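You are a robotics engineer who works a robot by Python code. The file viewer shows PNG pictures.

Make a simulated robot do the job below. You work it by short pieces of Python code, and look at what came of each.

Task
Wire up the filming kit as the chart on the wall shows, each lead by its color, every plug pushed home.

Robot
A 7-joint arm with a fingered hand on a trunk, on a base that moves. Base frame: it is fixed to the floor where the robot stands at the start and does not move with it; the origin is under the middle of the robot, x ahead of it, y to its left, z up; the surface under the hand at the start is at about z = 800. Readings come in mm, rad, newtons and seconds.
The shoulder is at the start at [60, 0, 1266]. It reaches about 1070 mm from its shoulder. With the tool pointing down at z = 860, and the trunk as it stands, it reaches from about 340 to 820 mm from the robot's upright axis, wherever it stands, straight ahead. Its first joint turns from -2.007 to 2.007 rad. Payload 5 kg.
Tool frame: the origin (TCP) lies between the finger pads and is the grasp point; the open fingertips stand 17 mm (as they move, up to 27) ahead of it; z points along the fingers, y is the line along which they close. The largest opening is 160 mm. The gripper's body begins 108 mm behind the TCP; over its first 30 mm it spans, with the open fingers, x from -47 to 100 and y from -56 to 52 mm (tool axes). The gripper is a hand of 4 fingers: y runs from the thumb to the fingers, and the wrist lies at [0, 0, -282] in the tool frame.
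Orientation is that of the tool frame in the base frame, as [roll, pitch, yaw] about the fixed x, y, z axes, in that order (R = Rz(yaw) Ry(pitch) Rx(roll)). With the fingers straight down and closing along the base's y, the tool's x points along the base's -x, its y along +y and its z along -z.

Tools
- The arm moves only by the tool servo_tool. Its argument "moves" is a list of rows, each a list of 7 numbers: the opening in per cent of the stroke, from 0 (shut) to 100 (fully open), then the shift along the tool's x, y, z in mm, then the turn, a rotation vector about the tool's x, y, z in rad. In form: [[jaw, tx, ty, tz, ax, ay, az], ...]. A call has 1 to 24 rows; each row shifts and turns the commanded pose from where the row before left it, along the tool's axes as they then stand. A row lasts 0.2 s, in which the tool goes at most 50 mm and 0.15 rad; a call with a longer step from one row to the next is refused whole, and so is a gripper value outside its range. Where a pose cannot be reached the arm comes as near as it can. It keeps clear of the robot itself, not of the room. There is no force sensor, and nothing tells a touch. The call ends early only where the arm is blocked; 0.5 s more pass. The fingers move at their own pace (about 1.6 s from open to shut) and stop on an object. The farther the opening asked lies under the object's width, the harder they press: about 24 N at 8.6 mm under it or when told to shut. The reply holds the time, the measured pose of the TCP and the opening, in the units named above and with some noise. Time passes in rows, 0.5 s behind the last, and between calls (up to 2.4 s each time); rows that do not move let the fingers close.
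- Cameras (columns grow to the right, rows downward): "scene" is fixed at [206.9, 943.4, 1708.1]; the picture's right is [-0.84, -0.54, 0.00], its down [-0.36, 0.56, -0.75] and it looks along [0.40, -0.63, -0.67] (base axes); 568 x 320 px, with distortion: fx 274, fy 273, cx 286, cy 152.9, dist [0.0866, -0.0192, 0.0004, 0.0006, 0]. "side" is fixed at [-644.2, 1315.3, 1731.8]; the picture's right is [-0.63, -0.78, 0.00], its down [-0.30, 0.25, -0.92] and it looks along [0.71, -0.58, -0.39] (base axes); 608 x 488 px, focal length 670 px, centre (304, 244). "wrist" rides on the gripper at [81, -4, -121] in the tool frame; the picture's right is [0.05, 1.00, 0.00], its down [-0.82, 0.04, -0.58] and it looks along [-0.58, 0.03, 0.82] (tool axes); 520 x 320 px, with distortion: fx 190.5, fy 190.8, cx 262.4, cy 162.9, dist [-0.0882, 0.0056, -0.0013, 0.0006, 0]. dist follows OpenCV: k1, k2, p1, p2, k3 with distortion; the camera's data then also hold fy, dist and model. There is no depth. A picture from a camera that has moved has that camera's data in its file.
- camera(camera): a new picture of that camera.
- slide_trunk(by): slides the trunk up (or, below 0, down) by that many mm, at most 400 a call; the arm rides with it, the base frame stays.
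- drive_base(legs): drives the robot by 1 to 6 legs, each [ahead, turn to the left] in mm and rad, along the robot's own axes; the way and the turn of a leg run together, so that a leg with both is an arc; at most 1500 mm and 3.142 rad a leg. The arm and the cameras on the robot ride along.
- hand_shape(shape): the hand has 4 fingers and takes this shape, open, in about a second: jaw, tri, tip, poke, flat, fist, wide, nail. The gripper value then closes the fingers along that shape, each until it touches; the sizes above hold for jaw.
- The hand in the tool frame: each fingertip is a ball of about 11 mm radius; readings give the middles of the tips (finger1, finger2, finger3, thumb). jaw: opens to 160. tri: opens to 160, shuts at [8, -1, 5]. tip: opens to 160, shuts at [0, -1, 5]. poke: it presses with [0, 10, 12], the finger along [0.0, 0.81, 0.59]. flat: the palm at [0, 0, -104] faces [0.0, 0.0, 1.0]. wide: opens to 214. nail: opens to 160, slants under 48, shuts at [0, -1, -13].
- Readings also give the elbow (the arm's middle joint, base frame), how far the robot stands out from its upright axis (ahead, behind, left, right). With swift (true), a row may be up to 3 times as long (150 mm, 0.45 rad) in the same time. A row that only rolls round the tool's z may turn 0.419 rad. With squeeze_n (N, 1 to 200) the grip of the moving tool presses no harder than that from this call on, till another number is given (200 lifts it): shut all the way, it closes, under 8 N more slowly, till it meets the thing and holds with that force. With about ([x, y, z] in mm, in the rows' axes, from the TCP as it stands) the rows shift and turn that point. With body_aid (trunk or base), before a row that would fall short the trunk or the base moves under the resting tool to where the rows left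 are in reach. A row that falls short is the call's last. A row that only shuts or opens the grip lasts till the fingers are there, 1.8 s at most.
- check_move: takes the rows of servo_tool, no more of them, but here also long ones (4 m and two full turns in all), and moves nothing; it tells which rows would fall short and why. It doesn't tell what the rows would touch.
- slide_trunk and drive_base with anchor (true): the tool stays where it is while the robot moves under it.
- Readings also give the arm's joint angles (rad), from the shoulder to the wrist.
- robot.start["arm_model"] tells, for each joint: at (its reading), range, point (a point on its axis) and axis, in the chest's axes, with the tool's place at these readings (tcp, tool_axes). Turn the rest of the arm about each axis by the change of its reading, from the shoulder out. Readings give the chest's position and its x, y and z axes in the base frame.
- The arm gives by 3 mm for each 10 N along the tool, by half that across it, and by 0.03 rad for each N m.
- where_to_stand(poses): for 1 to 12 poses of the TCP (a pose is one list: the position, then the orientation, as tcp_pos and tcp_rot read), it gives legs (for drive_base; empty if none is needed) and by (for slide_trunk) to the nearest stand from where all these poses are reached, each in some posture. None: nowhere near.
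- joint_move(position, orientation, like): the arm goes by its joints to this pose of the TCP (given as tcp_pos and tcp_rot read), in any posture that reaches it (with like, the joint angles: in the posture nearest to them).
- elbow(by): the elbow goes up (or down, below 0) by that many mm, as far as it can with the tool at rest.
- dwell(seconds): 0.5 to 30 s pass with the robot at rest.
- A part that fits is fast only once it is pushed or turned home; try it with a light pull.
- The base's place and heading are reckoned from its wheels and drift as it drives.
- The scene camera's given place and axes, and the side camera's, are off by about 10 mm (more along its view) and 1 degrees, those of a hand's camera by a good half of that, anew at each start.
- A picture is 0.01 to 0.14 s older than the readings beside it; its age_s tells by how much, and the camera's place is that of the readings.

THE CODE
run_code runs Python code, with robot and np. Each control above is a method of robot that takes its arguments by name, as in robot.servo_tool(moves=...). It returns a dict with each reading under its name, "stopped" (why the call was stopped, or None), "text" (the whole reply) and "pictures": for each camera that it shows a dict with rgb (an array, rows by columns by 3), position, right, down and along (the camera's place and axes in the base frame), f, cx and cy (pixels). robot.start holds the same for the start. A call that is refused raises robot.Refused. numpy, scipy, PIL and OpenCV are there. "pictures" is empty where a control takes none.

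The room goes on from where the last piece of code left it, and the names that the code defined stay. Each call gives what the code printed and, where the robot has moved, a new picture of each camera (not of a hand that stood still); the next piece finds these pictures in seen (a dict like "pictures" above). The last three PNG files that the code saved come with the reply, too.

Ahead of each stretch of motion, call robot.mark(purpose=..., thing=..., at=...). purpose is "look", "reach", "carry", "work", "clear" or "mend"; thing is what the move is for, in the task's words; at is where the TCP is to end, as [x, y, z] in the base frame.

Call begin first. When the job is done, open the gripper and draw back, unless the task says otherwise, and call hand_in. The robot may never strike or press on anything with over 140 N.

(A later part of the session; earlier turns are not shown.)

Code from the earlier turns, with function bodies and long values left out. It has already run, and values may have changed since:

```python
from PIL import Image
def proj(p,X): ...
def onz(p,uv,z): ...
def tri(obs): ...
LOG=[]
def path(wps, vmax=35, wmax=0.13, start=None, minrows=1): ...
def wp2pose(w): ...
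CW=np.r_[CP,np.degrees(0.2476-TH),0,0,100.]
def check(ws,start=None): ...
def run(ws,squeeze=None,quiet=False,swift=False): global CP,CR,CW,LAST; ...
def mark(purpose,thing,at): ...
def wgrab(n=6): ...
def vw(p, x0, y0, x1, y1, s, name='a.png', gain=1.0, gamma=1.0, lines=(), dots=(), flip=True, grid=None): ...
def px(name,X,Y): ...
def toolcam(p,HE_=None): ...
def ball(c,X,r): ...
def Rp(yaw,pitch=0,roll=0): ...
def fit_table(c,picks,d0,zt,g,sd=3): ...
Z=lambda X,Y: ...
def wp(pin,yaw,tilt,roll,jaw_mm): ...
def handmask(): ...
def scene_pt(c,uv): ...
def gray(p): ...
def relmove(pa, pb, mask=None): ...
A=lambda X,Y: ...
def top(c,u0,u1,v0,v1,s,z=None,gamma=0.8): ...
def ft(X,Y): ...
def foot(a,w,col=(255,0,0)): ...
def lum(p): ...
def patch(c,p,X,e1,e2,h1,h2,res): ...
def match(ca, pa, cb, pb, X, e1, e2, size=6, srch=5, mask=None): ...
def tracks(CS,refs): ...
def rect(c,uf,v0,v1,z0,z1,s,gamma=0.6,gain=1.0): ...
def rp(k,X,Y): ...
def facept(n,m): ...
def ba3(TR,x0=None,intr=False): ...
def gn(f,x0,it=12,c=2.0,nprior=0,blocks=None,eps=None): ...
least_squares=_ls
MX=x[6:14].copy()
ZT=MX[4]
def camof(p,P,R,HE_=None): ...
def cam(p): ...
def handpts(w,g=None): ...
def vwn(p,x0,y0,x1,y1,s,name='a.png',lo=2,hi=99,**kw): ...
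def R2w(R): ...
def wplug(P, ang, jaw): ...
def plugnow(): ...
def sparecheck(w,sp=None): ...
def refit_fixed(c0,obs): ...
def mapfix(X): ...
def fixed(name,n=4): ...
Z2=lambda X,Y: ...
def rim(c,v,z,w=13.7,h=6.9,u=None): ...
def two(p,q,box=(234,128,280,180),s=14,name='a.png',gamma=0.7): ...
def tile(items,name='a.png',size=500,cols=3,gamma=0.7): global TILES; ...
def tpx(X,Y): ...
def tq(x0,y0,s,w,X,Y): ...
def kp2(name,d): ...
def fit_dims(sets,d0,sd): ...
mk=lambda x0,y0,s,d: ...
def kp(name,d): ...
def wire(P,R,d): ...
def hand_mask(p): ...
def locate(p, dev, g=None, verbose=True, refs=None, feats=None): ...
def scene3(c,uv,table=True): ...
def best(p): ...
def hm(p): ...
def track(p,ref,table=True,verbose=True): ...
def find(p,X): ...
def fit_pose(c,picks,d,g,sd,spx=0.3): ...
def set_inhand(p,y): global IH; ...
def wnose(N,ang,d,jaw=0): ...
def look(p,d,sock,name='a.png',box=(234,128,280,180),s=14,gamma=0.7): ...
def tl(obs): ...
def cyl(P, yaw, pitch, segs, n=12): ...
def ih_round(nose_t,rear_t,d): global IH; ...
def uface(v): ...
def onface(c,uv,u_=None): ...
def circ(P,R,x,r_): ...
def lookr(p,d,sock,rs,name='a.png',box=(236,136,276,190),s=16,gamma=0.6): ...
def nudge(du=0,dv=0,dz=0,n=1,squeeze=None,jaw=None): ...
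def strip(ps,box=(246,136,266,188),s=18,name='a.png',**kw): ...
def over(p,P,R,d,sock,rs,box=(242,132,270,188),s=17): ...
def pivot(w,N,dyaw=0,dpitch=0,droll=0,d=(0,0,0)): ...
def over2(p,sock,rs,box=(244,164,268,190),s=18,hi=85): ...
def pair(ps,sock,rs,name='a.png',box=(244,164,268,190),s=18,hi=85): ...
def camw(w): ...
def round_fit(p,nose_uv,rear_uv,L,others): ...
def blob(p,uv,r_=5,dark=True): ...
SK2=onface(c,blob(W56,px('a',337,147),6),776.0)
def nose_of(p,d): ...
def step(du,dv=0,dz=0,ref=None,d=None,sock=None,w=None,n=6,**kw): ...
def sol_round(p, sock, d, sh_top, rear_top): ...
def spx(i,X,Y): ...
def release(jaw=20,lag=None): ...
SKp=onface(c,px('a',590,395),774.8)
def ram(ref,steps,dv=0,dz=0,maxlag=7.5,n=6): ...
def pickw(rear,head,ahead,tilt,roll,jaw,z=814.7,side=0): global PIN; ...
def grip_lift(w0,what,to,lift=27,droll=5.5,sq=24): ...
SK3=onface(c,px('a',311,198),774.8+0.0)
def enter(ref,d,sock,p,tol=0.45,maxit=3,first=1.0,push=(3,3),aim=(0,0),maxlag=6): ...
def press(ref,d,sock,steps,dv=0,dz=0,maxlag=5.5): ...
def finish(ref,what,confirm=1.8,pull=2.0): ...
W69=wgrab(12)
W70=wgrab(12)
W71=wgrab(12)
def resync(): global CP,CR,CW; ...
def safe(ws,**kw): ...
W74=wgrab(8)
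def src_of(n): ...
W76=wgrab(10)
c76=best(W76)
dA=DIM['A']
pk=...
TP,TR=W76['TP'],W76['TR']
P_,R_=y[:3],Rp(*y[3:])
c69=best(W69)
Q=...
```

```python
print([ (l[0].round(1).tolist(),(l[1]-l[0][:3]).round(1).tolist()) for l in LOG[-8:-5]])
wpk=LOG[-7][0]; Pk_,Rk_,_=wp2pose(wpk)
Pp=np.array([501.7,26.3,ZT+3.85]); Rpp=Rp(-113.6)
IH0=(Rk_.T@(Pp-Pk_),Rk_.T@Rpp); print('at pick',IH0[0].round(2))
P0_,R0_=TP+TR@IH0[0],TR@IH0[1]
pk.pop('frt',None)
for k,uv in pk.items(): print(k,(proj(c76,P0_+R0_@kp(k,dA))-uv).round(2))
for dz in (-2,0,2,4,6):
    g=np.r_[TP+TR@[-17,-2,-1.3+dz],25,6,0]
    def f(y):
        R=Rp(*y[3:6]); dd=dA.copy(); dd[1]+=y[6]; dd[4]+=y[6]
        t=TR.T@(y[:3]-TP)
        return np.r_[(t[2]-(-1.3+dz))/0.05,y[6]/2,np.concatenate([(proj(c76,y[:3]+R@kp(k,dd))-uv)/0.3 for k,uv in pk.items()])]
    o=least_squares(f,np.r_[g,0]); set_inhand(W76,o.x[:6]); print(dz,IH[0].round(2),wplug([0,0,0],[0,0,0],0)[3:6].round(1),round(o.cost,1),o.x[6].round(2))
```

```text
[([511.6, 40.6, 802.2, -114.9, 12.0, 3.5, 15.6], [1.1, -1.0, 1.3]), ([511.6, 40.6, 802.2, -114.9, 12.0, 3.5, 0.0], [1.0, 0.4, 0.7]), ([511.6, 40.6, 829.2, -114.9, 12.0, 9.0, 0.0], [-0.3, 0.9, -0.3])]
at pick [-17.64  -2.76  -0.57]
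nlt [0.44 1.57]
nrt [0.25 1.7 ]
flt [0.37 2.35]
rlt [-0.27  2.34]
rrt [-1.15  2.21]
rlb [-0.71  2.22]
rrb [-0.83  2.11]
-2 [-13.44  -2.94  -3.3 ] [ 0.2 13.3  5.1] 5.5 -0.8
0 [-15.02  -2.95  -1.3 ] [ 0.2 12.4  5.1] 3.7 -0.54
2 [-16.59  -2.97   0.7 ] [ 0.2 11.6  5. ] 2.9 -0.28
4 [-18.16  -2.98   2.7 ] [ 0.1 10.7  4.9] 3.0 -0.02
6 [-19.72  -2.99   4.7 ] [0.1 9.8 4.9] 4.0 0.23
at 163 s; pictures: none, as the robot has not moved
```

```python
for i,l in enumerate(LOG):
    t=np.array(l[3]); print(i,l[0][:3].round(0).astype(int).tolist(),l[0][3:6].round(0).astype(int).tolist(),'jaw',round(l[0][6]*1.6,1),'w',l[4],'sp',t[0,1],t[2,1],'f',t[1,1],t[3,1])
```

```text
8.0 w 36.5 sp 124.4 124.2 f 29.6 -32.1
3 [678, 134, 824] [-36, 28, 4] jaw 33.0 w 32.6 sp 125.2 124.3 f 25.8 -30.5
4 [677, 127, 815] [-36, 28, 4] jaw 26.0 w 26.7 sp 123.4 124.9 f 26.2 -23.0
5 [677, 127, 827] [-36, 28, 4] jaw 26.0 w 25.5 sp 125.0 124.9 f 23.6 -25.6
6 [673, 124, 817] [-36, 28, 4] jaw 26.0 w 26.2 sp 125.0 124.9 f 23.6 -24.4
7 [676, 120, 820] [-36, 28, 0] jaw 26.0 w 24.1 sp 125.0 125.5 f 23.6 -26.1
8 [669, 117, 818] [-36, 23, -1] jaw 26.0 w 24.8 sp 125.0 124.4 f 22.8 -26.1
9 [669, 117, 818] [-36, 23, -1] jaw 0.0 w 12.6 sp 125.0 124.4 f 16.6 -20.5
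10 [667, 117, 840] [-36, 23, -1] jaw 0.0 w 0.1 sp 123.1 122.3 f 9.1 -13.4
11 [662, 118, 833] [-38, 0, 0] jaw 26.0 w 28.2 sp 122.6 124.6 f 24.1 -26.3
12 [665, 118, 808] [-40, 24, 7] jaw 26.0 w 26.7 sp 125.1 124.8 f 24.1 -26.4
13 [664, 118, 804] [-40, 24, 6] jaw 26.0 w 26.7 sp 125.1 124.8 f 24.1 -26.4
14 [664, 118, 804] [-40, 24, 6] jaw 0.0 w 11.8 sp 121.3 122.0 f 13.6 -20.5
15 [664, 118, 825] [-40, 24, 6] jaw 0.0 w 9.7 sp 107.9 99.7 f 13.6 -18.9
16 [727, 61, 825] [0, 24, 6] jaw 0.0 w 7.7 sp 96.5 95.2 f 13.2 -18.9
17 [727, 61, 825] [0, 24, 6] jaw 4.0 w 8.0 sp 100.0 100.1 f 13.2 -18.9
18 [727, 61, 825] [0, 24, 6] jaw 4.0 w 7.9 sp 108.9 109.6 f 13.2 -18.9
19 [729, 59, 826] [4, 24, 8] jaw 4.0 w 8.1 sp 119.4 118.9 f 13.2 -18.5
20 [751, 59, 825] [4, 24, 8] jaw 4.0 w 8.0 sp 119.4 119.3 f 13.2 -18.5
21 [759, 59, 824] [4, 24, 8] jaw 4.0 w 8.0 sp 119.4 119.3 f 13.2 -18.5
22 [732, 62, 806] [0, 27, 8] jaw 4.0 w 8.0 sp 119.4 119.3 f 13.2 -18.5
23 [732, 62, 806] [0, 27, 8] jaw 23.0 w 22.0 sp 124.0 124.1 f 22.7 -24.6
24 [743, 58, 805] [2, 27, 7] jaw 23.0 w 22.0 sp 124.8 124.3 f 22.7 -24.6
25 [743, 58, 805] [2, 27, 7] jaw 0.0 w 15.2 sp 118.2 114.9 f 16.2 -20.5
26 [730, 59, 826] [12, 27, 7] jaw 0.0 w 0.2 sp 116.9 116.4 f 6.9 -12.0
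27 [743, 53, 820] [6, 25, 6] jaw 31.0 w 19.8 sp 121.3 123.5 f 24.2 -25.2
28 [749, 51, 805] [6, 25, 6] jaw 31.0 w 30.2 sp 125.4 123.5 f 25.7 -27.6
29 [750, 61, 804] [6, 25, 6] jaw 20.0 w 19.6 sp 121.6 120.9 f 17.5 -21.8
30 [750, 61, 804] [6, 25, 6] jaw 0.0 w 12.7 sp 115.8 114.0 f 14.7 -19.7
31 [736, 59, 825] [3, 25, 6] jaw 0.0 w 9.6 sp 109.0 109.1 f 15.2 -18.3
32 [751, 58, 824] [5, 26, 11] jaw 0.0 w 9.7 sp 109.0 109.1 f 15.2 -18.3
33 [760, 58, 823] [5, 24, 11] jaw 0.0 w 9.7 sp 110.0 110.6 f 15.2 -18.3
34 [760, 58, 825] [5, 24, 11] jaw 0.0 w 9.7 sp 110.0 111.2 f 15.2 -18.3
35 [760, 58, 826] [5, 24, 11] jaw 0.0 w 8.1 sp 94.4 100.2 f 15.2 -18.3
36 [765, 58, 826] [5, 24, 11] jaw 0.0 w 7.9 sp 93.7 100.2 f 15.2 -18.3
37 [762, 57, 825] [2, 23, 5] jaw 0.0 w 6.7 sp 93.7 103.1 f 13.9 -16.2
38 [748, 57, 830] [4, 23, 11] jaw 0.0 w 7.1 sp 95.5 96.7 f 13.8 -17.2
39 [738, 56, 809] [4, 20, 9] jaw 0.0 w 7.1 sp 114.7 115.2 f 14.2 -17.2
40 [738, 56, 809] [4, 20, 9] jaw 24.0 w 22.4 sp 124.8 123.7 f 21.5 -25.2
41 [692, 125, 878] [20, 15, 9] jaw 22.0 w 22.4 sp 121.5 124.6 f 21.5 -23.7
42 [674, 230, 828] [90, 20, 9] jaw 18.0 w 18.6 sp 124.6 124.9 f 19.7 -22.0
43 [694, 246, 803] [90, 16, 8] jaw 18.0 w 16.7 sp 124.6 124.9 f 19.7 -18.5
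44 [670, 283, 803] [94, 15, 6] jaw 18.0 w 18.3 sp 124.6 124.9 f 19.1 -21.8
45 [669, 283, 803] [94, 15, 4] jaw 0.0 w 2.9 sp 113.8 113.7 f 10.6 -16.3
46 [668, 283, 825] [94, 15, 9] jaw 0.0 w 1.7 sp 109.3 108.9 f 11.0 -16.1
47 [736, 301, 826] [-2, 13, 23] jaw 0.0 w 1.5 sp 94.4 94.8 f 11.0 -16.1
48 [748, 298, 826] [-1, 13, 23] jaw 0.0 w 2.0 sp 97.9 96.4 f 11.0 -15.9
49 [755, 299, 826] [-1, 13, 23] jaw 0.0 w 2.0 sp 96.0 96.4 f 11.0 -17.1
50 [754, 298, 824] [-1, 13, 23] jaw 0.0 w 2.0 sp 97.0 95.9 f 11.0 -17.1
51 [763, 298, 824] [-1, 13, 23] jaw 0.0 w 0.9 sp 95.4 95.6 f 11.0 -14.4
52 [759, 297, 825] [-1, 13, 23] jaw 0.0 w 0.0 sp 95.7 95.6 f 11.0 -14.4
53 [762, 297, 827] [-3, 9, 23] jaw 0.0 w 0.0 sp 95.7 95.6 f 11.0 -14.4
54 [758, 297, 825] [-3, 9, 23] jaw 0.0 w 0.0 sp 95.7 95.6 f 11.0 -14.4
55 [756, 297, 825] [-3, 9, 23] jaw 0.0 w 0.0 sp 95.7 95.6 f 11.0 -14.4
56 [758, 298, 826] [-3, 9, 23] jaw 20.0 w 20.2 sp 120.0 123.9 f 20.8 -23.2
57 [672, 284, 854] [55, 15, 9] jaw 20.0 w 20.1 sp 118.5 122.1 f 20.8 -23.2
58 [636, 299, 804] [93, 12, 5] jaw 19.0 w 18.8 sp 124.1 124.8 f 19.5 -22.0
59 [636, 299, 802] [93, 12, 4] jaw 0.0 w 2.4 sp 111.4 112.5 f 10.5 -15.9
60 [635, 299, 830] [93, 12, 10] jaw 0.0 w 0.4 sp 102.2 103.3 f 10.8 -15.2
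61 [738, 423, 824] [-1, 11, 24] jaw 0.0 w 0.0 sp 94.9 95.6 f 10.8 -15.2
62 [748, 421, 825] [-2, 10, 24] jaw 0.0 w 0.0 sp 94.9 95.6 f 10.8 -15.2
63 [750, 421, 825] [-2, 10, 24] jaw 0.0 w 0.0 sp 94.9 95.6 f 10.8 -15.2
64 [752, 421, 825] [-2, 10, 24] jaw 0.0 w 0.0 sp 94.9 95.6 f 10.8 -15.2
65 [754, 421, 825] [-2, 10, 24] jaw 0.0 w 0.0 sp 94.9 95.6 f 10.8 -15.2
66 [755, 421, 825] [-2, 10, 24] jaw 0.0 w 0.0 sp 94.9 95.6 f 10.8 -15.2
67 [758, 421, 825] [-2, 10, 24] jaw 0.0 w 0.0 sp 94.9 95.6 f 10.8 -15.2
68 [761, 421, 825] [-2, 10, 24] jaw 0.0 w 0.0 sp 94.9 95.6 f 10.8 -15.2
69 [763, 421, 825] [-2, 10, 24] jaw 0.0 w 0.0 sp 94.9 95.6 f 9.8 -15.2
70 [765, 421, 825] [-2, 10, 24] jaw 0.0 w 0.0 sp 94.9 95.6 f 9.8 -15.2
71 [765, 421, 826] [-4, 6, 24] jaw 0.0 w 0.0 sp 94.9 95.6 f 9.8 -15.2
72 [765, 421, 827] [-4, 5, 38] jaw 0.0 w 0.0 sp 94.9 95.6 f 9.8 -15.2
73 [768, 421, 827] [-4, 5, 38] jaw 0.0 w 0.0 sp 94.9 95.6 f 9.8 -15.2
74 [763, 421, 826] [-4, 5, 38] jaw 20.0 w 20.4 sp 122.8 122.2 f 20.7 -23.7
75 [731, 301, 831] [7, 12, 14] jaw 20.0 w 20.9 sp 124.9 124.7 f 20.7 -23.7
76 [735, 301, 814] [7, 12, 14] jaw 0.0 w 4.1 sp 124.9 124.7 f 12.6 -15.0
77 [737, 300, 817] [7, 12, 14] jaw 0.0 w 0.0 sp 104.3 105.2 f 9.0 -14.5
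78 [739, 299, 818] [7, 12, 14] jaw 0.0 w 0.0 sp 95.4 95.9 f 9.0 -12.1
79 [742, 299, 818] [7, 12, 14] jaw 0.0 w 0.0 sp 95.0 94.8 f 9.0 -12.1
80 [744, 299, 818] [7, 12, 14] jaw 0.0 w 0.0 sp 95.0 94.8 f 9.0 -12.1
81 [747, 299, 818] [7, 12, 14] jaw 0.0 w 0.0 sp 95.0 94.8 f 9.0 -12.1
82 [749, 299, 818] [7, 12, 14] jaw 0.0 w 0.0 sp 95.0 94.8 f 9.0 -12.1
83 [741, 299, 818] [7, 12, 14] jaw 0.0 w 0.0 sp 95.0 94.8 f 9.0 -12.1
84 [742, 299, 818] [7, 12, 14] jaw 20.0 w 20.3 sp 125.1 124.3 f 21.1 -23.6
85 [499, 347, 834] [103, 13, 6] jaw 20.0 w 20.3 sp 125.1 124.3 f 21.1 -23.6
86 [495, 345, 802] [115, 12, 4] jaw 19.0 w 19.7 sp 125.1 124.3 f 19.8 -22.0
87 [495, 345, 802] [115, 12, 4] jaw 0.0 w 0.6 sp 115.8 115.9 f 10.0 -16.8
88 [495, 345, 829] [115, 12, 10] jaw 0.0 w 0.2 sp 95.2 96.5 f 8.1 -16.8
89 [727, 251, 826] [0, 9, 25] jaw 0.0 w 0.2 sp 95.2 94.4 f 8.1 -16.8
90 [737, 252, 826] [0, 9, 25] jaw 0.0 w 0.2 sp 95.2 94.4 f 8.1 -16.8
91 [738, 250, 826] [0, 9, 25] jaw 0.0 w 0.2 sp 95.2 94.4 f 8.1 -16.8
92 [738, 251, 825] [0, 9, 25] jaw 0.0 w 0.2 sp 95.2 94.4 f 8.1 -16.8
93 [738, 251, 826] [0, 9, 25] jaw 0.0 w 0.2 sp 95.2 94.4 f 8.1 -16.8
94 [740, 250, 826] [0, 9, 25] jaw 0.0 w 0.2 sp 95.2 94.4 f 8.1 -16.8
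95 [743, 250, 826] [0, 9, 25] jaw 0.0 w 0.2 sp 95.2 94.4 f 8.1 -16.8
96 [747, 250, 826] [0, 9, 25] jaw 0.0 w 0.2 sp 95.2 94.4 f 8.1 -16.8
97 [751, 250, 826] [0, 9, 25] jaw 0.0 w 0.2 sp 95.2 94.4 f 8.1 -16.8
98 [754, 250, 826] [0, 9, 25] jaw 0.0 w 0.2 sp 95.2 94.4 f 8.1 -16.8
99 [757, 250, 826] [0, 9, 25] jaw 0.0 w 0.2 sp 95.2 94.4 f 8.1 -16.8
100 [759, 250, 826] [0, 9, 25] jaw 0.0 w 0.2 sp 95.2 94.4 f 8.1 -16.8
101 [752, 250, 826] [0, 9, 25] jaw 0.0 w 0.2 sp 95.2 94.4 f 8.1 -16.8
102 [754, 250, 826] [0, 9, 25] jaw 20.0 w 19.7 sp 124.4 121.7 f 20.8 -22.5
103 [630, 249, 859] [-8, -2, 2] jaw 24.0 w 22.3 sp 125.3 121.7 f 22.0 -24.0
104 [515, 51, 833] [-103, 12, 4] jaw 26.0 w 23.9 sp 125.3 121.7 f 22.7 -24.2
105 [512, 41, 802] [-115, 12, 4] jaw 25.0 w 24.1 sp 124.9 121.7 f 22.7 -24.2
106 [512, 41, 802] [-115, 12, 4] jaw 0.0 w 10.2 sp 122.9 114.7 f 14.2 -18.6
107 [512, 41, 829] [-115, 12, 9] jaw 0.0 w 7.9 sp 104.7 98.3 f 13.8 -18.6
108 [482, 382, 1038] [-30, 5, 3] jaw 0.0 w 5.8 sp 97.3 94.5 f 13.8 -17.8
109 [450, 517, 1020] [70, 33, 3] jaw 0.0 w 5.8 sp 96.3 94.5 f 13.8 -17.8
110 [497, 584, 1099] [25, 18, 3] jaw 0.0 w 5.5 sp 94.6 94.8 f 13.8 -17.8
111 [507, 614, 1224] [25, 18, 3] jaw 0.0 w 5.4 sp 94.6 94.8 f 13.8 -17.8
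112 [499, 650, 1270] [25, 18, 3] jaw 0.0 w 5.4 sp 94.6 94.8 f 13.8 -17.8
at 163 s; pictures: none, as the robot has not moved
```

```python
def fitz(p,pk,d,g,zt,sz=0.05):
    c=best(p); TP,TR=p['TP'],p['TR']
    def f(y):
        R=Rp(*y[3:6]); dd=d.copy(); dd[1]+=y[6]; dd[4]+=y[6]
        t=TR.T@(y[:3]-TP)
        return np.r_[(t[2]-zt)/sz,y[6]/1,(y[3:6]-g[3:6])/8,np.concatenate([(proj(c,y[:3]+R@kp(k,dd))-uv)/0.3 for k,uv in pk.items()])]
    o=least_squares(f,np.r_[g,0]); set_inhand(p,o.x[:6]); print('IH',IH[0].round(2),'hand ang',wplug([0,0,0],[0,0,0],0)[3:6].round(1),'cost',round(o.cost,1),'fat',o.x[6].round(2)); return o.x[:6]
y76=fitz(W76,pk,dA,np.r_[TP+TR@[-17,-2,0],25,6,-2],0.3)
SKc=np.array([775.5,467,825.3])
wend=wnose(SKc+[-13,-2.5,0],[10.5,0,0],dA); print(wend.round(1),sparecheck(wend))
A_=[[490,480,1278,15,10,4,0],[488,275,1272,8,6,4,0]]
B_=[[486,300,1235,8,6,4,0],[484,400,1125,10,8,4,0],[486,468,1062,10,10,5,0],[525,490,1015,10,12,5,0],[596,482,950,10,12,5,0],[662,494,885,10.5,12,5,0],[712,474,842,10.5,12,5,0],wend]
ws=path(A_,vmax=32); print(len(ws),check(ws))
ws2=path(B_,start=np.array(A_[-1],float),vmax=32); print(len(ws2),check(ws+ws2))
```

```text
IH [-16.27  -2.96   0.3 ] hand ang [ 0.2 11.7  5. ] cost 3.0 fat -0.32
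[737.3 463.1 822.6  10.7  11.7   5.    0. ] [array([750. , 561.4, 832.2]), array([691.9, 551.3, 821.3])]
13 every row is in reach
fingertips at the last pose, as now bent (base frame): [[351.0, 456.0, 1270.0], [406.0, 391.0, 1283.0], [407.0, 477.0, 1276.0], [418.0, 361.0, 1283.0]]
22 every row is in reach
fingertips at the last pose, as now bent (base frame): [[549.0, 695.0, 820.0], [606.0, 631.0, 835.0], [603.0, 718.0, 833.0], [618.0, 601.0, 834.0]]
at 163 s; pictures: scene, wrist, side
```

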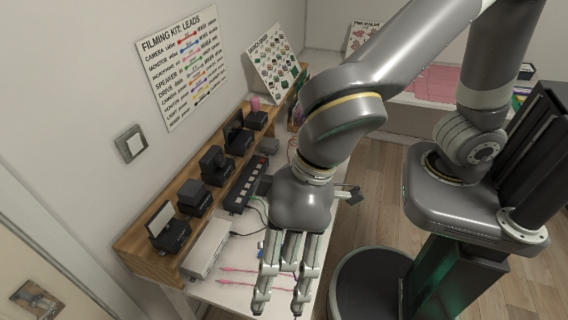

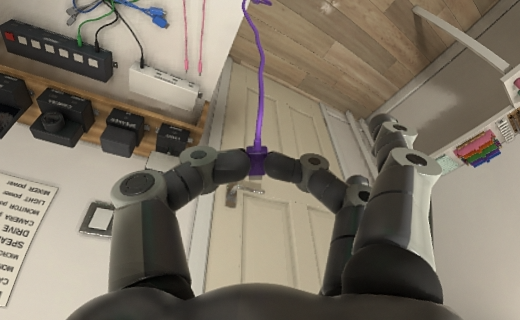

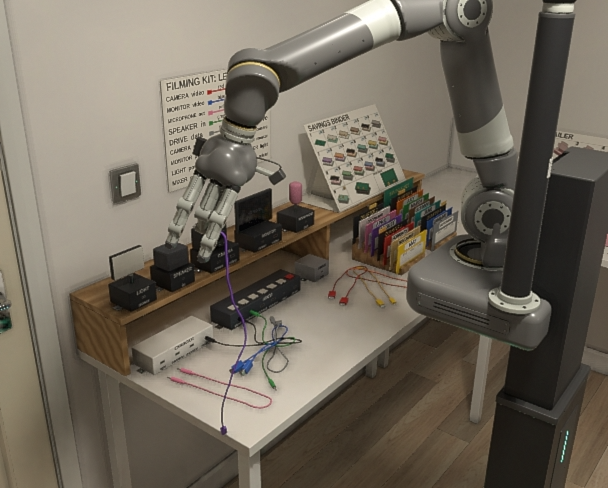

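```python
mark('carry','purple lead to CHARGER monitor',wend)
run(ws)
D=fixed('side',2); S=fixed('scene',2)
vw(D,150,170,400,440,4,'a.png',flip=False,gamma=0.8); vw(S,200,100,400,320,4.5,'b.png',flip=False,gamma=0.8);
```

```text
t 166.2 cmd [ 488.  275. 1272.    8.    6.    4.    0.] err [ 0.1 -0.1 -2.4] [-0.08 -0.1  -0.22] w 5.9 q [-0.05 -0.27  0.06  2.2  -0.27  1.31 -1.98] tips [-0.6, 13.2, -10.8] [-0.1, -18.1, -12.7]
at 166 s; pictures: scene, wrist, side, a.png, b.png
```

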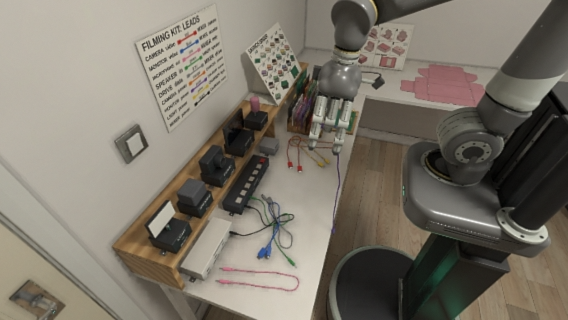

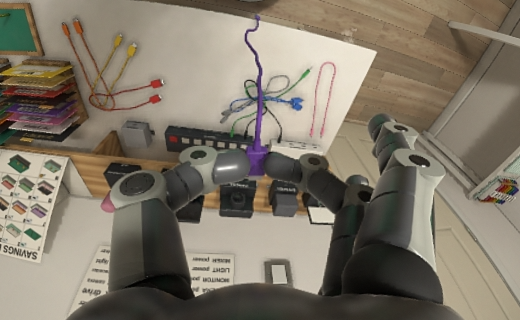

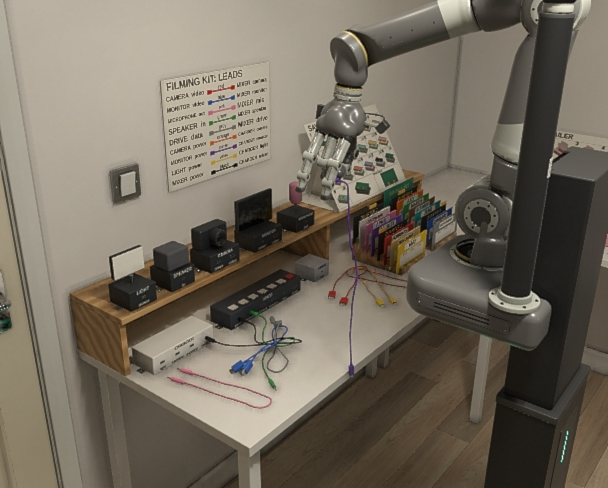

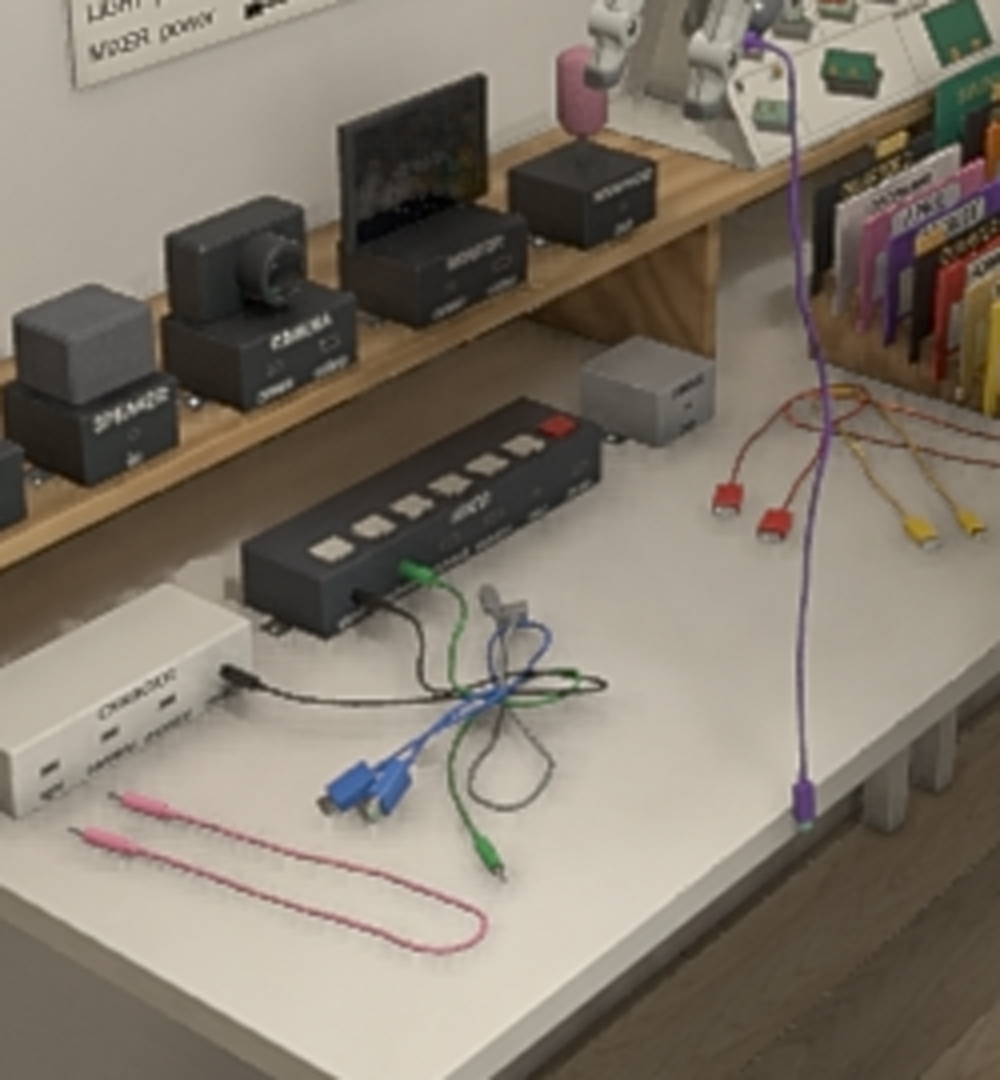

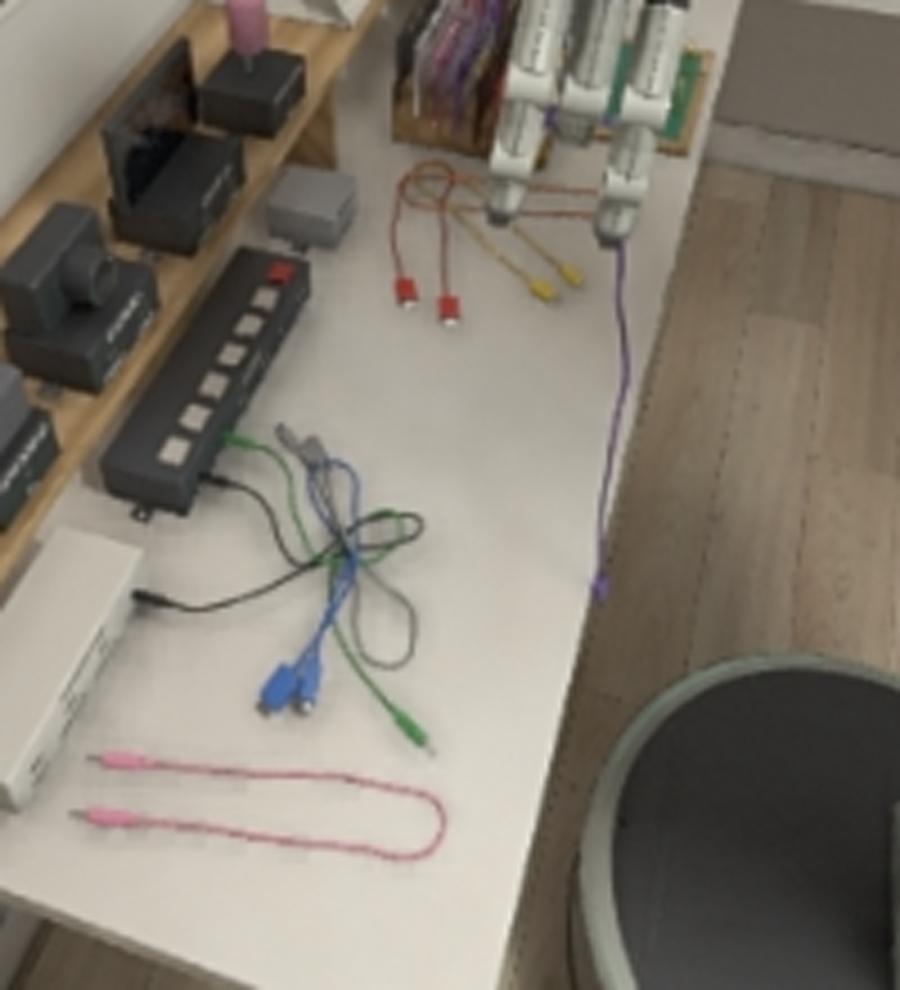

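```python
print(tri([(D,px('a',803,803)),(S,px('b',600,588))]))
W77=wgrab(6); D=fixed('side',2); S=fixed('scene',2); c77=best(W77)
vw(D,150,170,400,440,4,'a.png',flip=False,gamma=0.8); vw(S,200,100,400,320,4.5,'b.png',flip=False,gamma=0.8)
Image.fromarray(top(c77,410,800,-280,640,1.5)).save('c.png')
```

```text
(array([418.011, 282.667, 804.393]), [array([ 0.4, -0.3]), array([-0.2,  0.2])])
at 168 s; pictures: a.png, b.png, c.png
```

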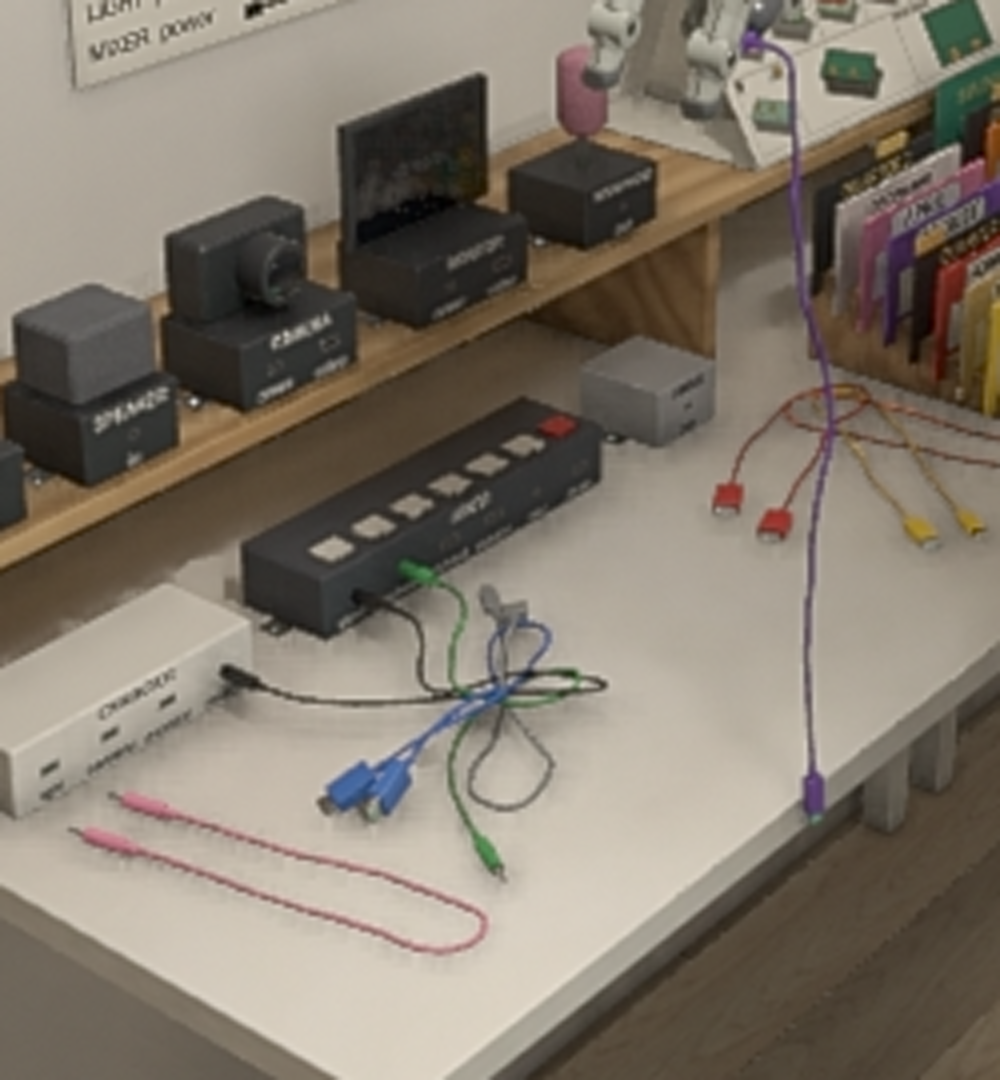

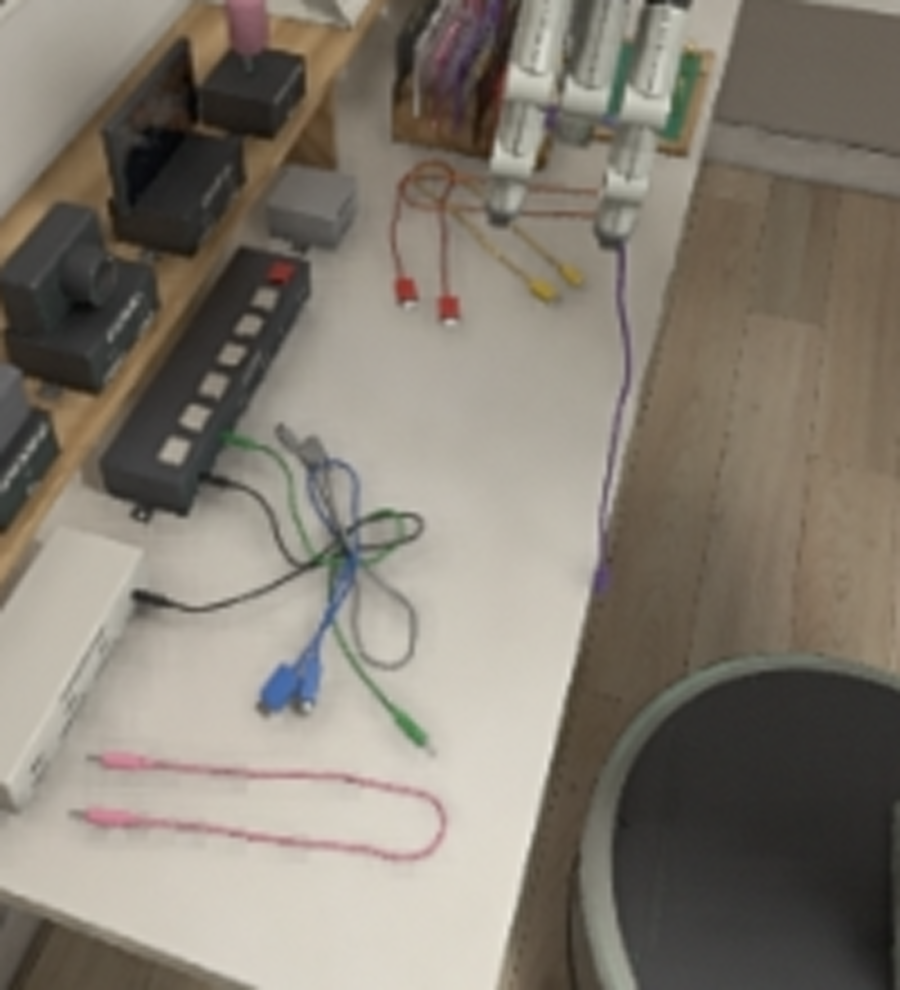

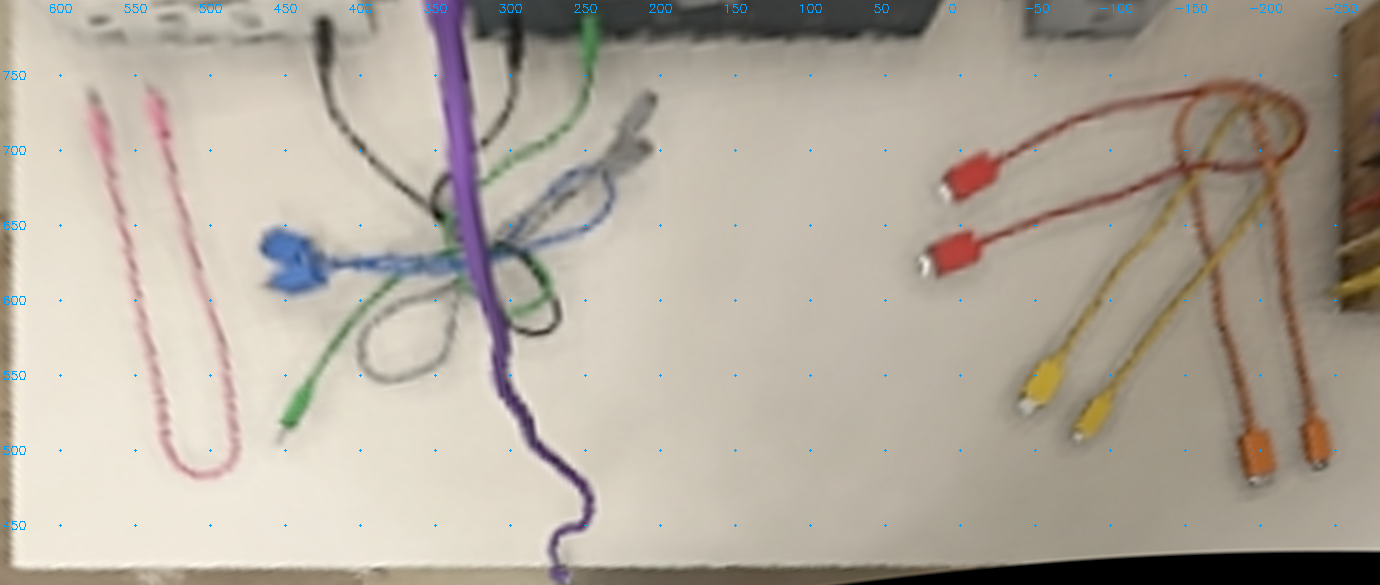

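```python
B_=[[500,262,1300,8,7,4,0],[535,240,1300,8,8,4,0],[535,262,1262,8,9,4,0],[528,400,1130,9,10,4.5,0],[532,472,1072,10,11,5,0],[570,494,1028,10,12,5,0],[634,486,965,10,12,5,0],[697,496,895,10.5,12,5,0],[727,474,845,10.5,12,5,0],wend]
ws=path(B_,vmax=32); print(len(ws))
safe(ws)
W78=wgrab(10); c78=best(W78)
vw(W78,130,60,400,260,4.5,'a.png',gamma=0.8)
D=fixed('side',3); vw(D,130,270,380,460,4.5,'b.png',flip=False,gamma=0.8);
```

```text
25
t 171.1 cmd [ 530.5  460.3 1084.7    9.9   10.7    5.     0. ] err [ 0.8 -1.3  3. ] [ 0.24 -0.2  -0.07] w 5.3 q [-0.3   0.21  0.29  2.24 -0.27  0.57 -1.18] tips [-0.6, 13.2, -10.8] [0.4, -18.2, -13.0]
t 174.1 cmd [737.3 463.1 822.6  10.7  11.7   5.    0. ] err [0.1 0.5 0.8] [ 0.03 -0.11  0.04] w 5.8 q [-0.24  1.07  0.19  1.58 -0.45  0.35 -1.17] tips [-0.6, 13.2, -10.8] [0.8, -19.4, -12.8]
at 174 s; pictures: scene, wrist, side, a.png, b.png
```

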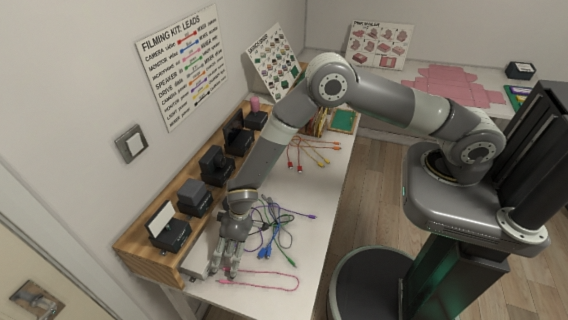

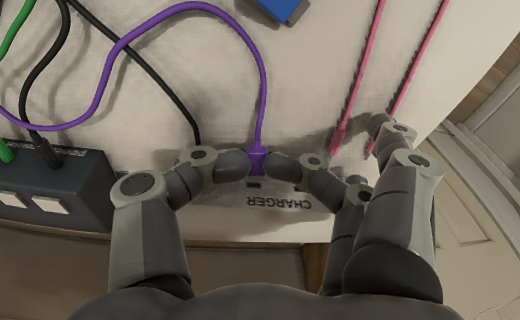

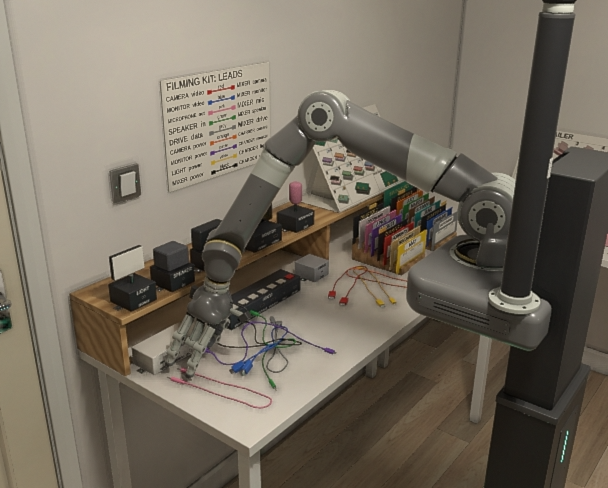

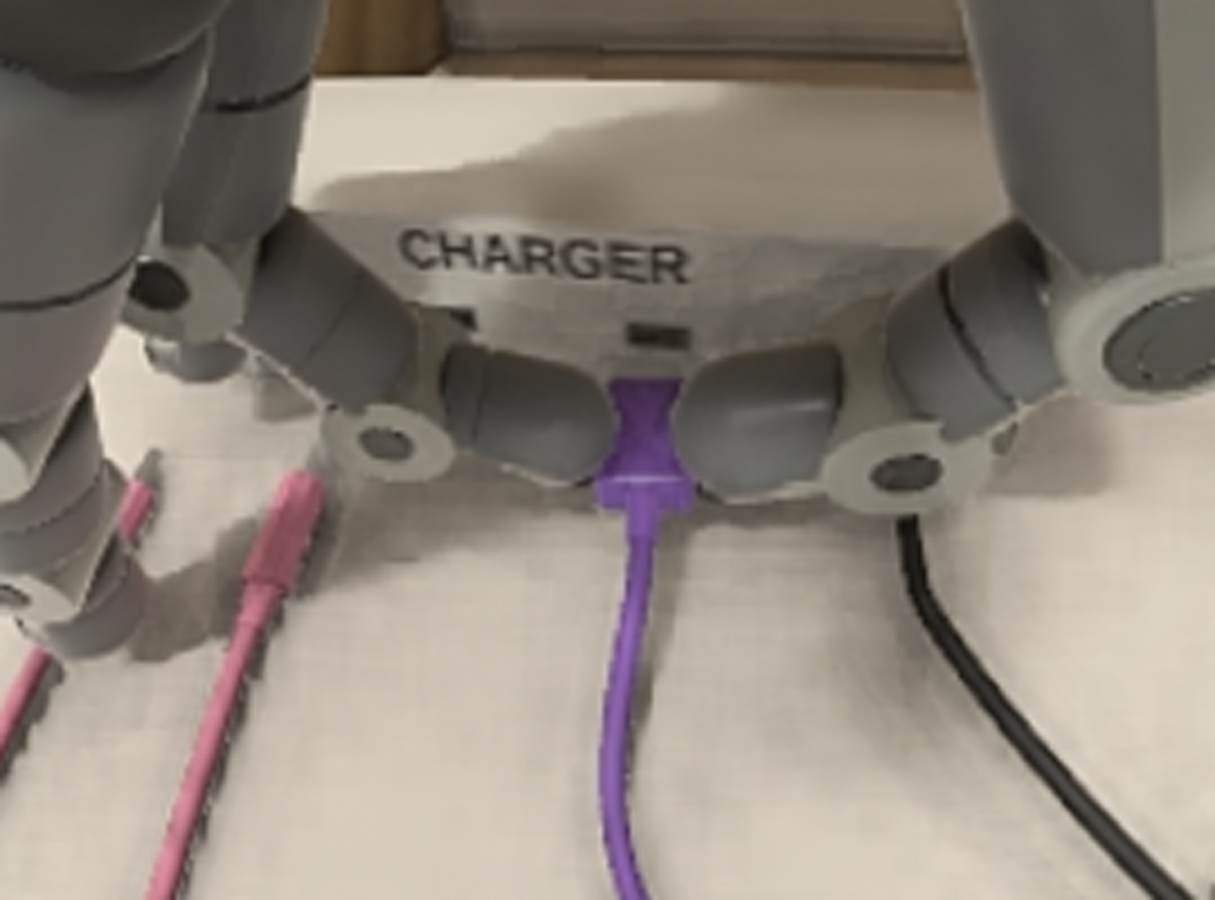

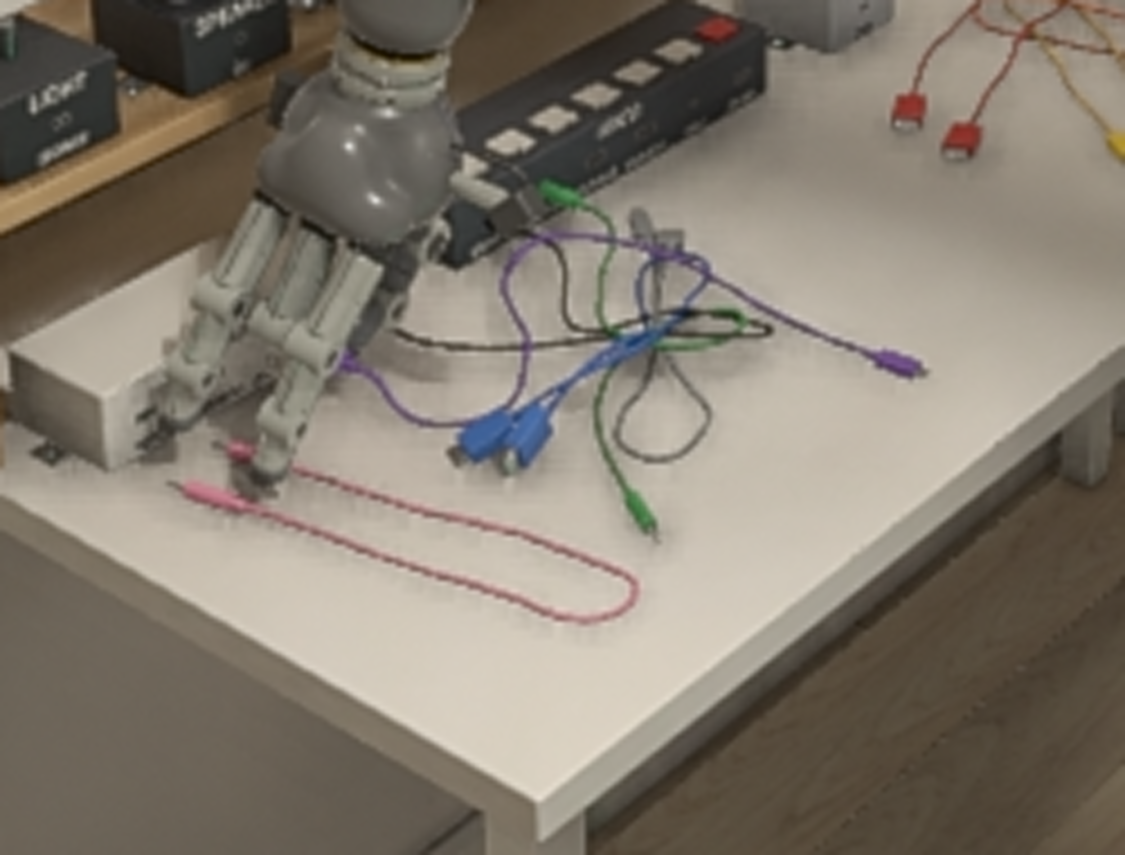

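```python
W78=wgrab(14); c78=best(W78)
vwn(W78,238,144,274,194,20,'a.png',gamma=0.9,lo=1,hi=99.5)
look(W78,dA,(467,825.3),'b.png',box=(238,144,274,194),s=16)
```

```text
model nose [762.5 464.8 825.8] ang [10.5  0.1  0. ]
at 174 s; pictures: a.png, b.png
```

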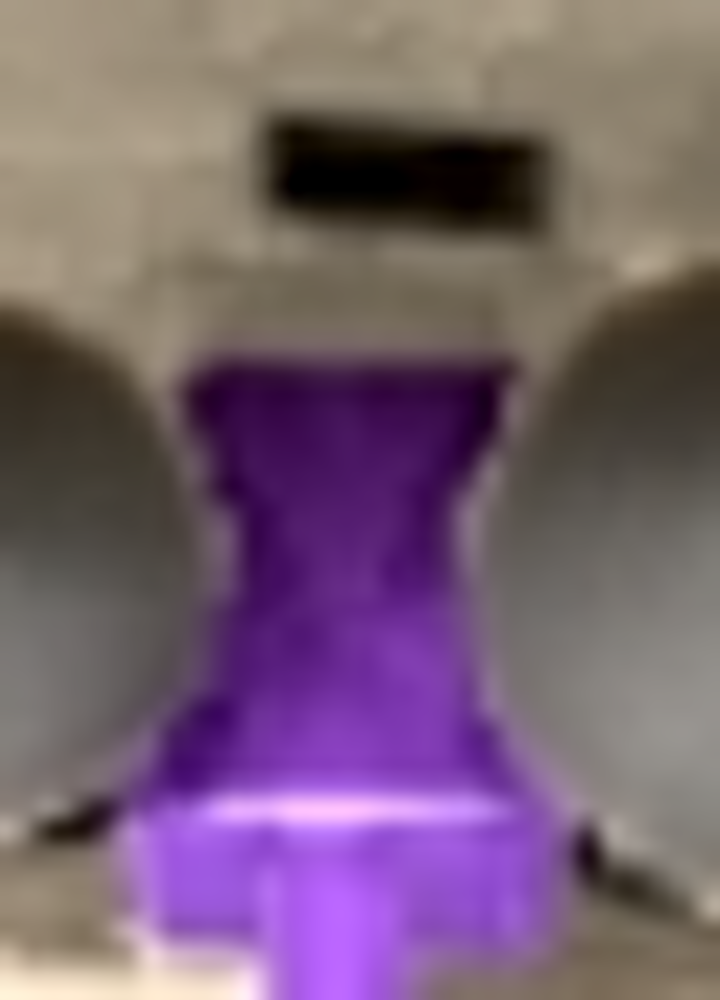

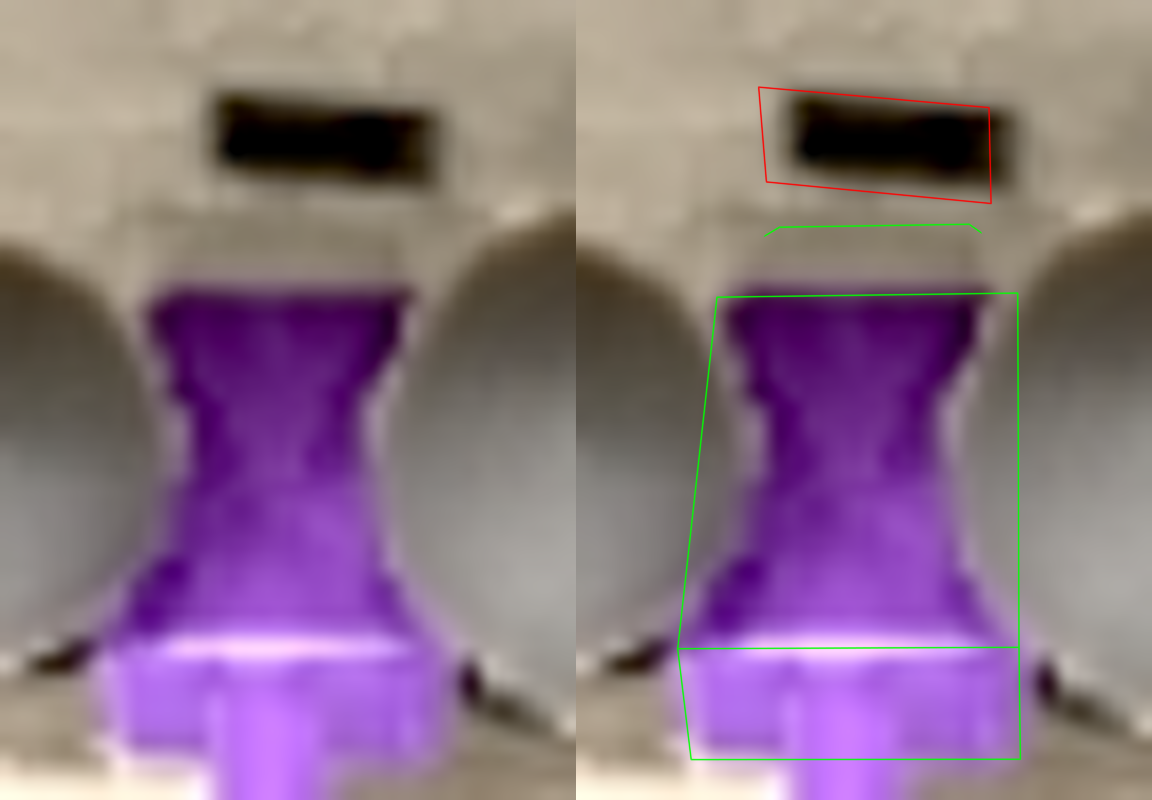

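```python
Q=np.array([onface(c78,px('a',*q),776.0) for q in [(262,115),(551,137),(548,236),(266,219)]]); print(Q.round(2),Q.mean(0).round(2), MX)
Image.fromarray(rect(c78,775.5,420,540,805,852,9,gamma=0.9,gain=1.3)).save('a.png')
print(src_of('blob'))
```

```text
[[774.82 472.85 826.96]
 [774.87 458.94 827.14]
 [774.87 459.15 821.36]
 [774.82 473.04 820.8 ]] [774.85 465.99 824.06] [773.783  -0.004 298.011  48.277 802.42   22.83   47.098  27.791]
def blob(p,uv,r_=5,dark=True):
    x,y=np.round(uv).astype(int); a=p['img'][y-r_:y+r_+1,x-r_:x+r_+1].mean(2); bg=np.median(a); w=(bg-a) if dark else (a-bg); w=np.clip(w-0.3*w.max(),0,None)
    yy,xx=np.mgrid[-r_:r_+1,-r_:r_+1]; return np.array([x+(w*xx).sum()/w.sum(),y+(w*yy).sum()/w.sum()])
at 174 s; pictures: a.png
```

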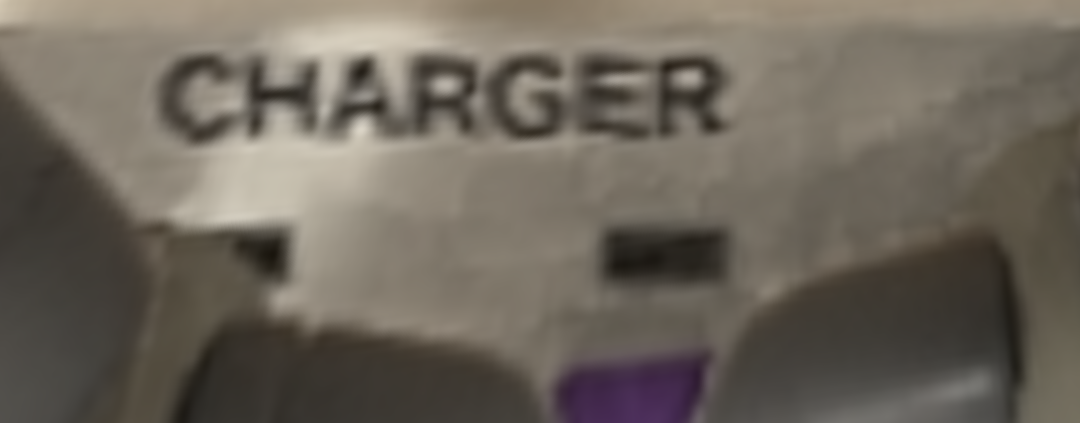

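```python
print(SK2, SK3, SKp)
sock=np.array([774.85,466.0,824.3]); ref=W78
mark('work','purple plug into CHARGER monitor',CW+[22,0,0,0,0,0,0])
e=nose_of(W78,dA)-(W78['TP']-W78['CP'])*0.3-(sock+[-2.8,-0.6,0]); print(e)
p1=step(0,ref=ref,d=dA,sock=sock,w=[CW-np.r_[e*[0.55,1,1],0,0,0,0],CW-np.r_[e,0,0,0,0]],n=12)
def lookf(p,d,sock,rimwh=(13.9,6.0),name='a.png',box=(240,162,272,192),s=20,gamma=0.9,hi=99):
    c=best(p); P,R=p['TP']+p['TR']@IH[0],p['TR']@IH[1]
    a=vwn(p,*box,s,name,gamma=gamma,lo=1,hi=hi); b=vwn(p,*box,s,None,gamma=gamma,lo=1,hi=hi,lines=[(proj(c,l),(0,255,0)) for l in wire(P,R,d)]+[(rim(c,sock[1],sock[2],*rimwh,u=sock[0]),(255,0,0))])
    Image.fromarray(np.hstack([a,b])).save(name)
lookf(p1,dA,Q.mean(0))
S=fixed('scene',8); vwn(S,205,235,255,285,18,'b.png',flip=False);
D=fixed('side',8); vwn(D,150,335,230,390,13,'c.png',flip=False);
```

```text
[775.03  418.945 825.453] [774.494 248.49  825.478] [774.314 294.849 826.26 ]
[-9.53  -0.701  1.329]
lag [-0.21 -0.    1.41] rot [-0.11 -0.21 -0.12] nose-sock [-3.04 -0.84  1.17] w 6.1 [0.6, 13.7, -11.2] [0.0, -18.1, -13.5]
at 175 s; pictures: scene, wrist, side, a.png, b.png, c.png
```

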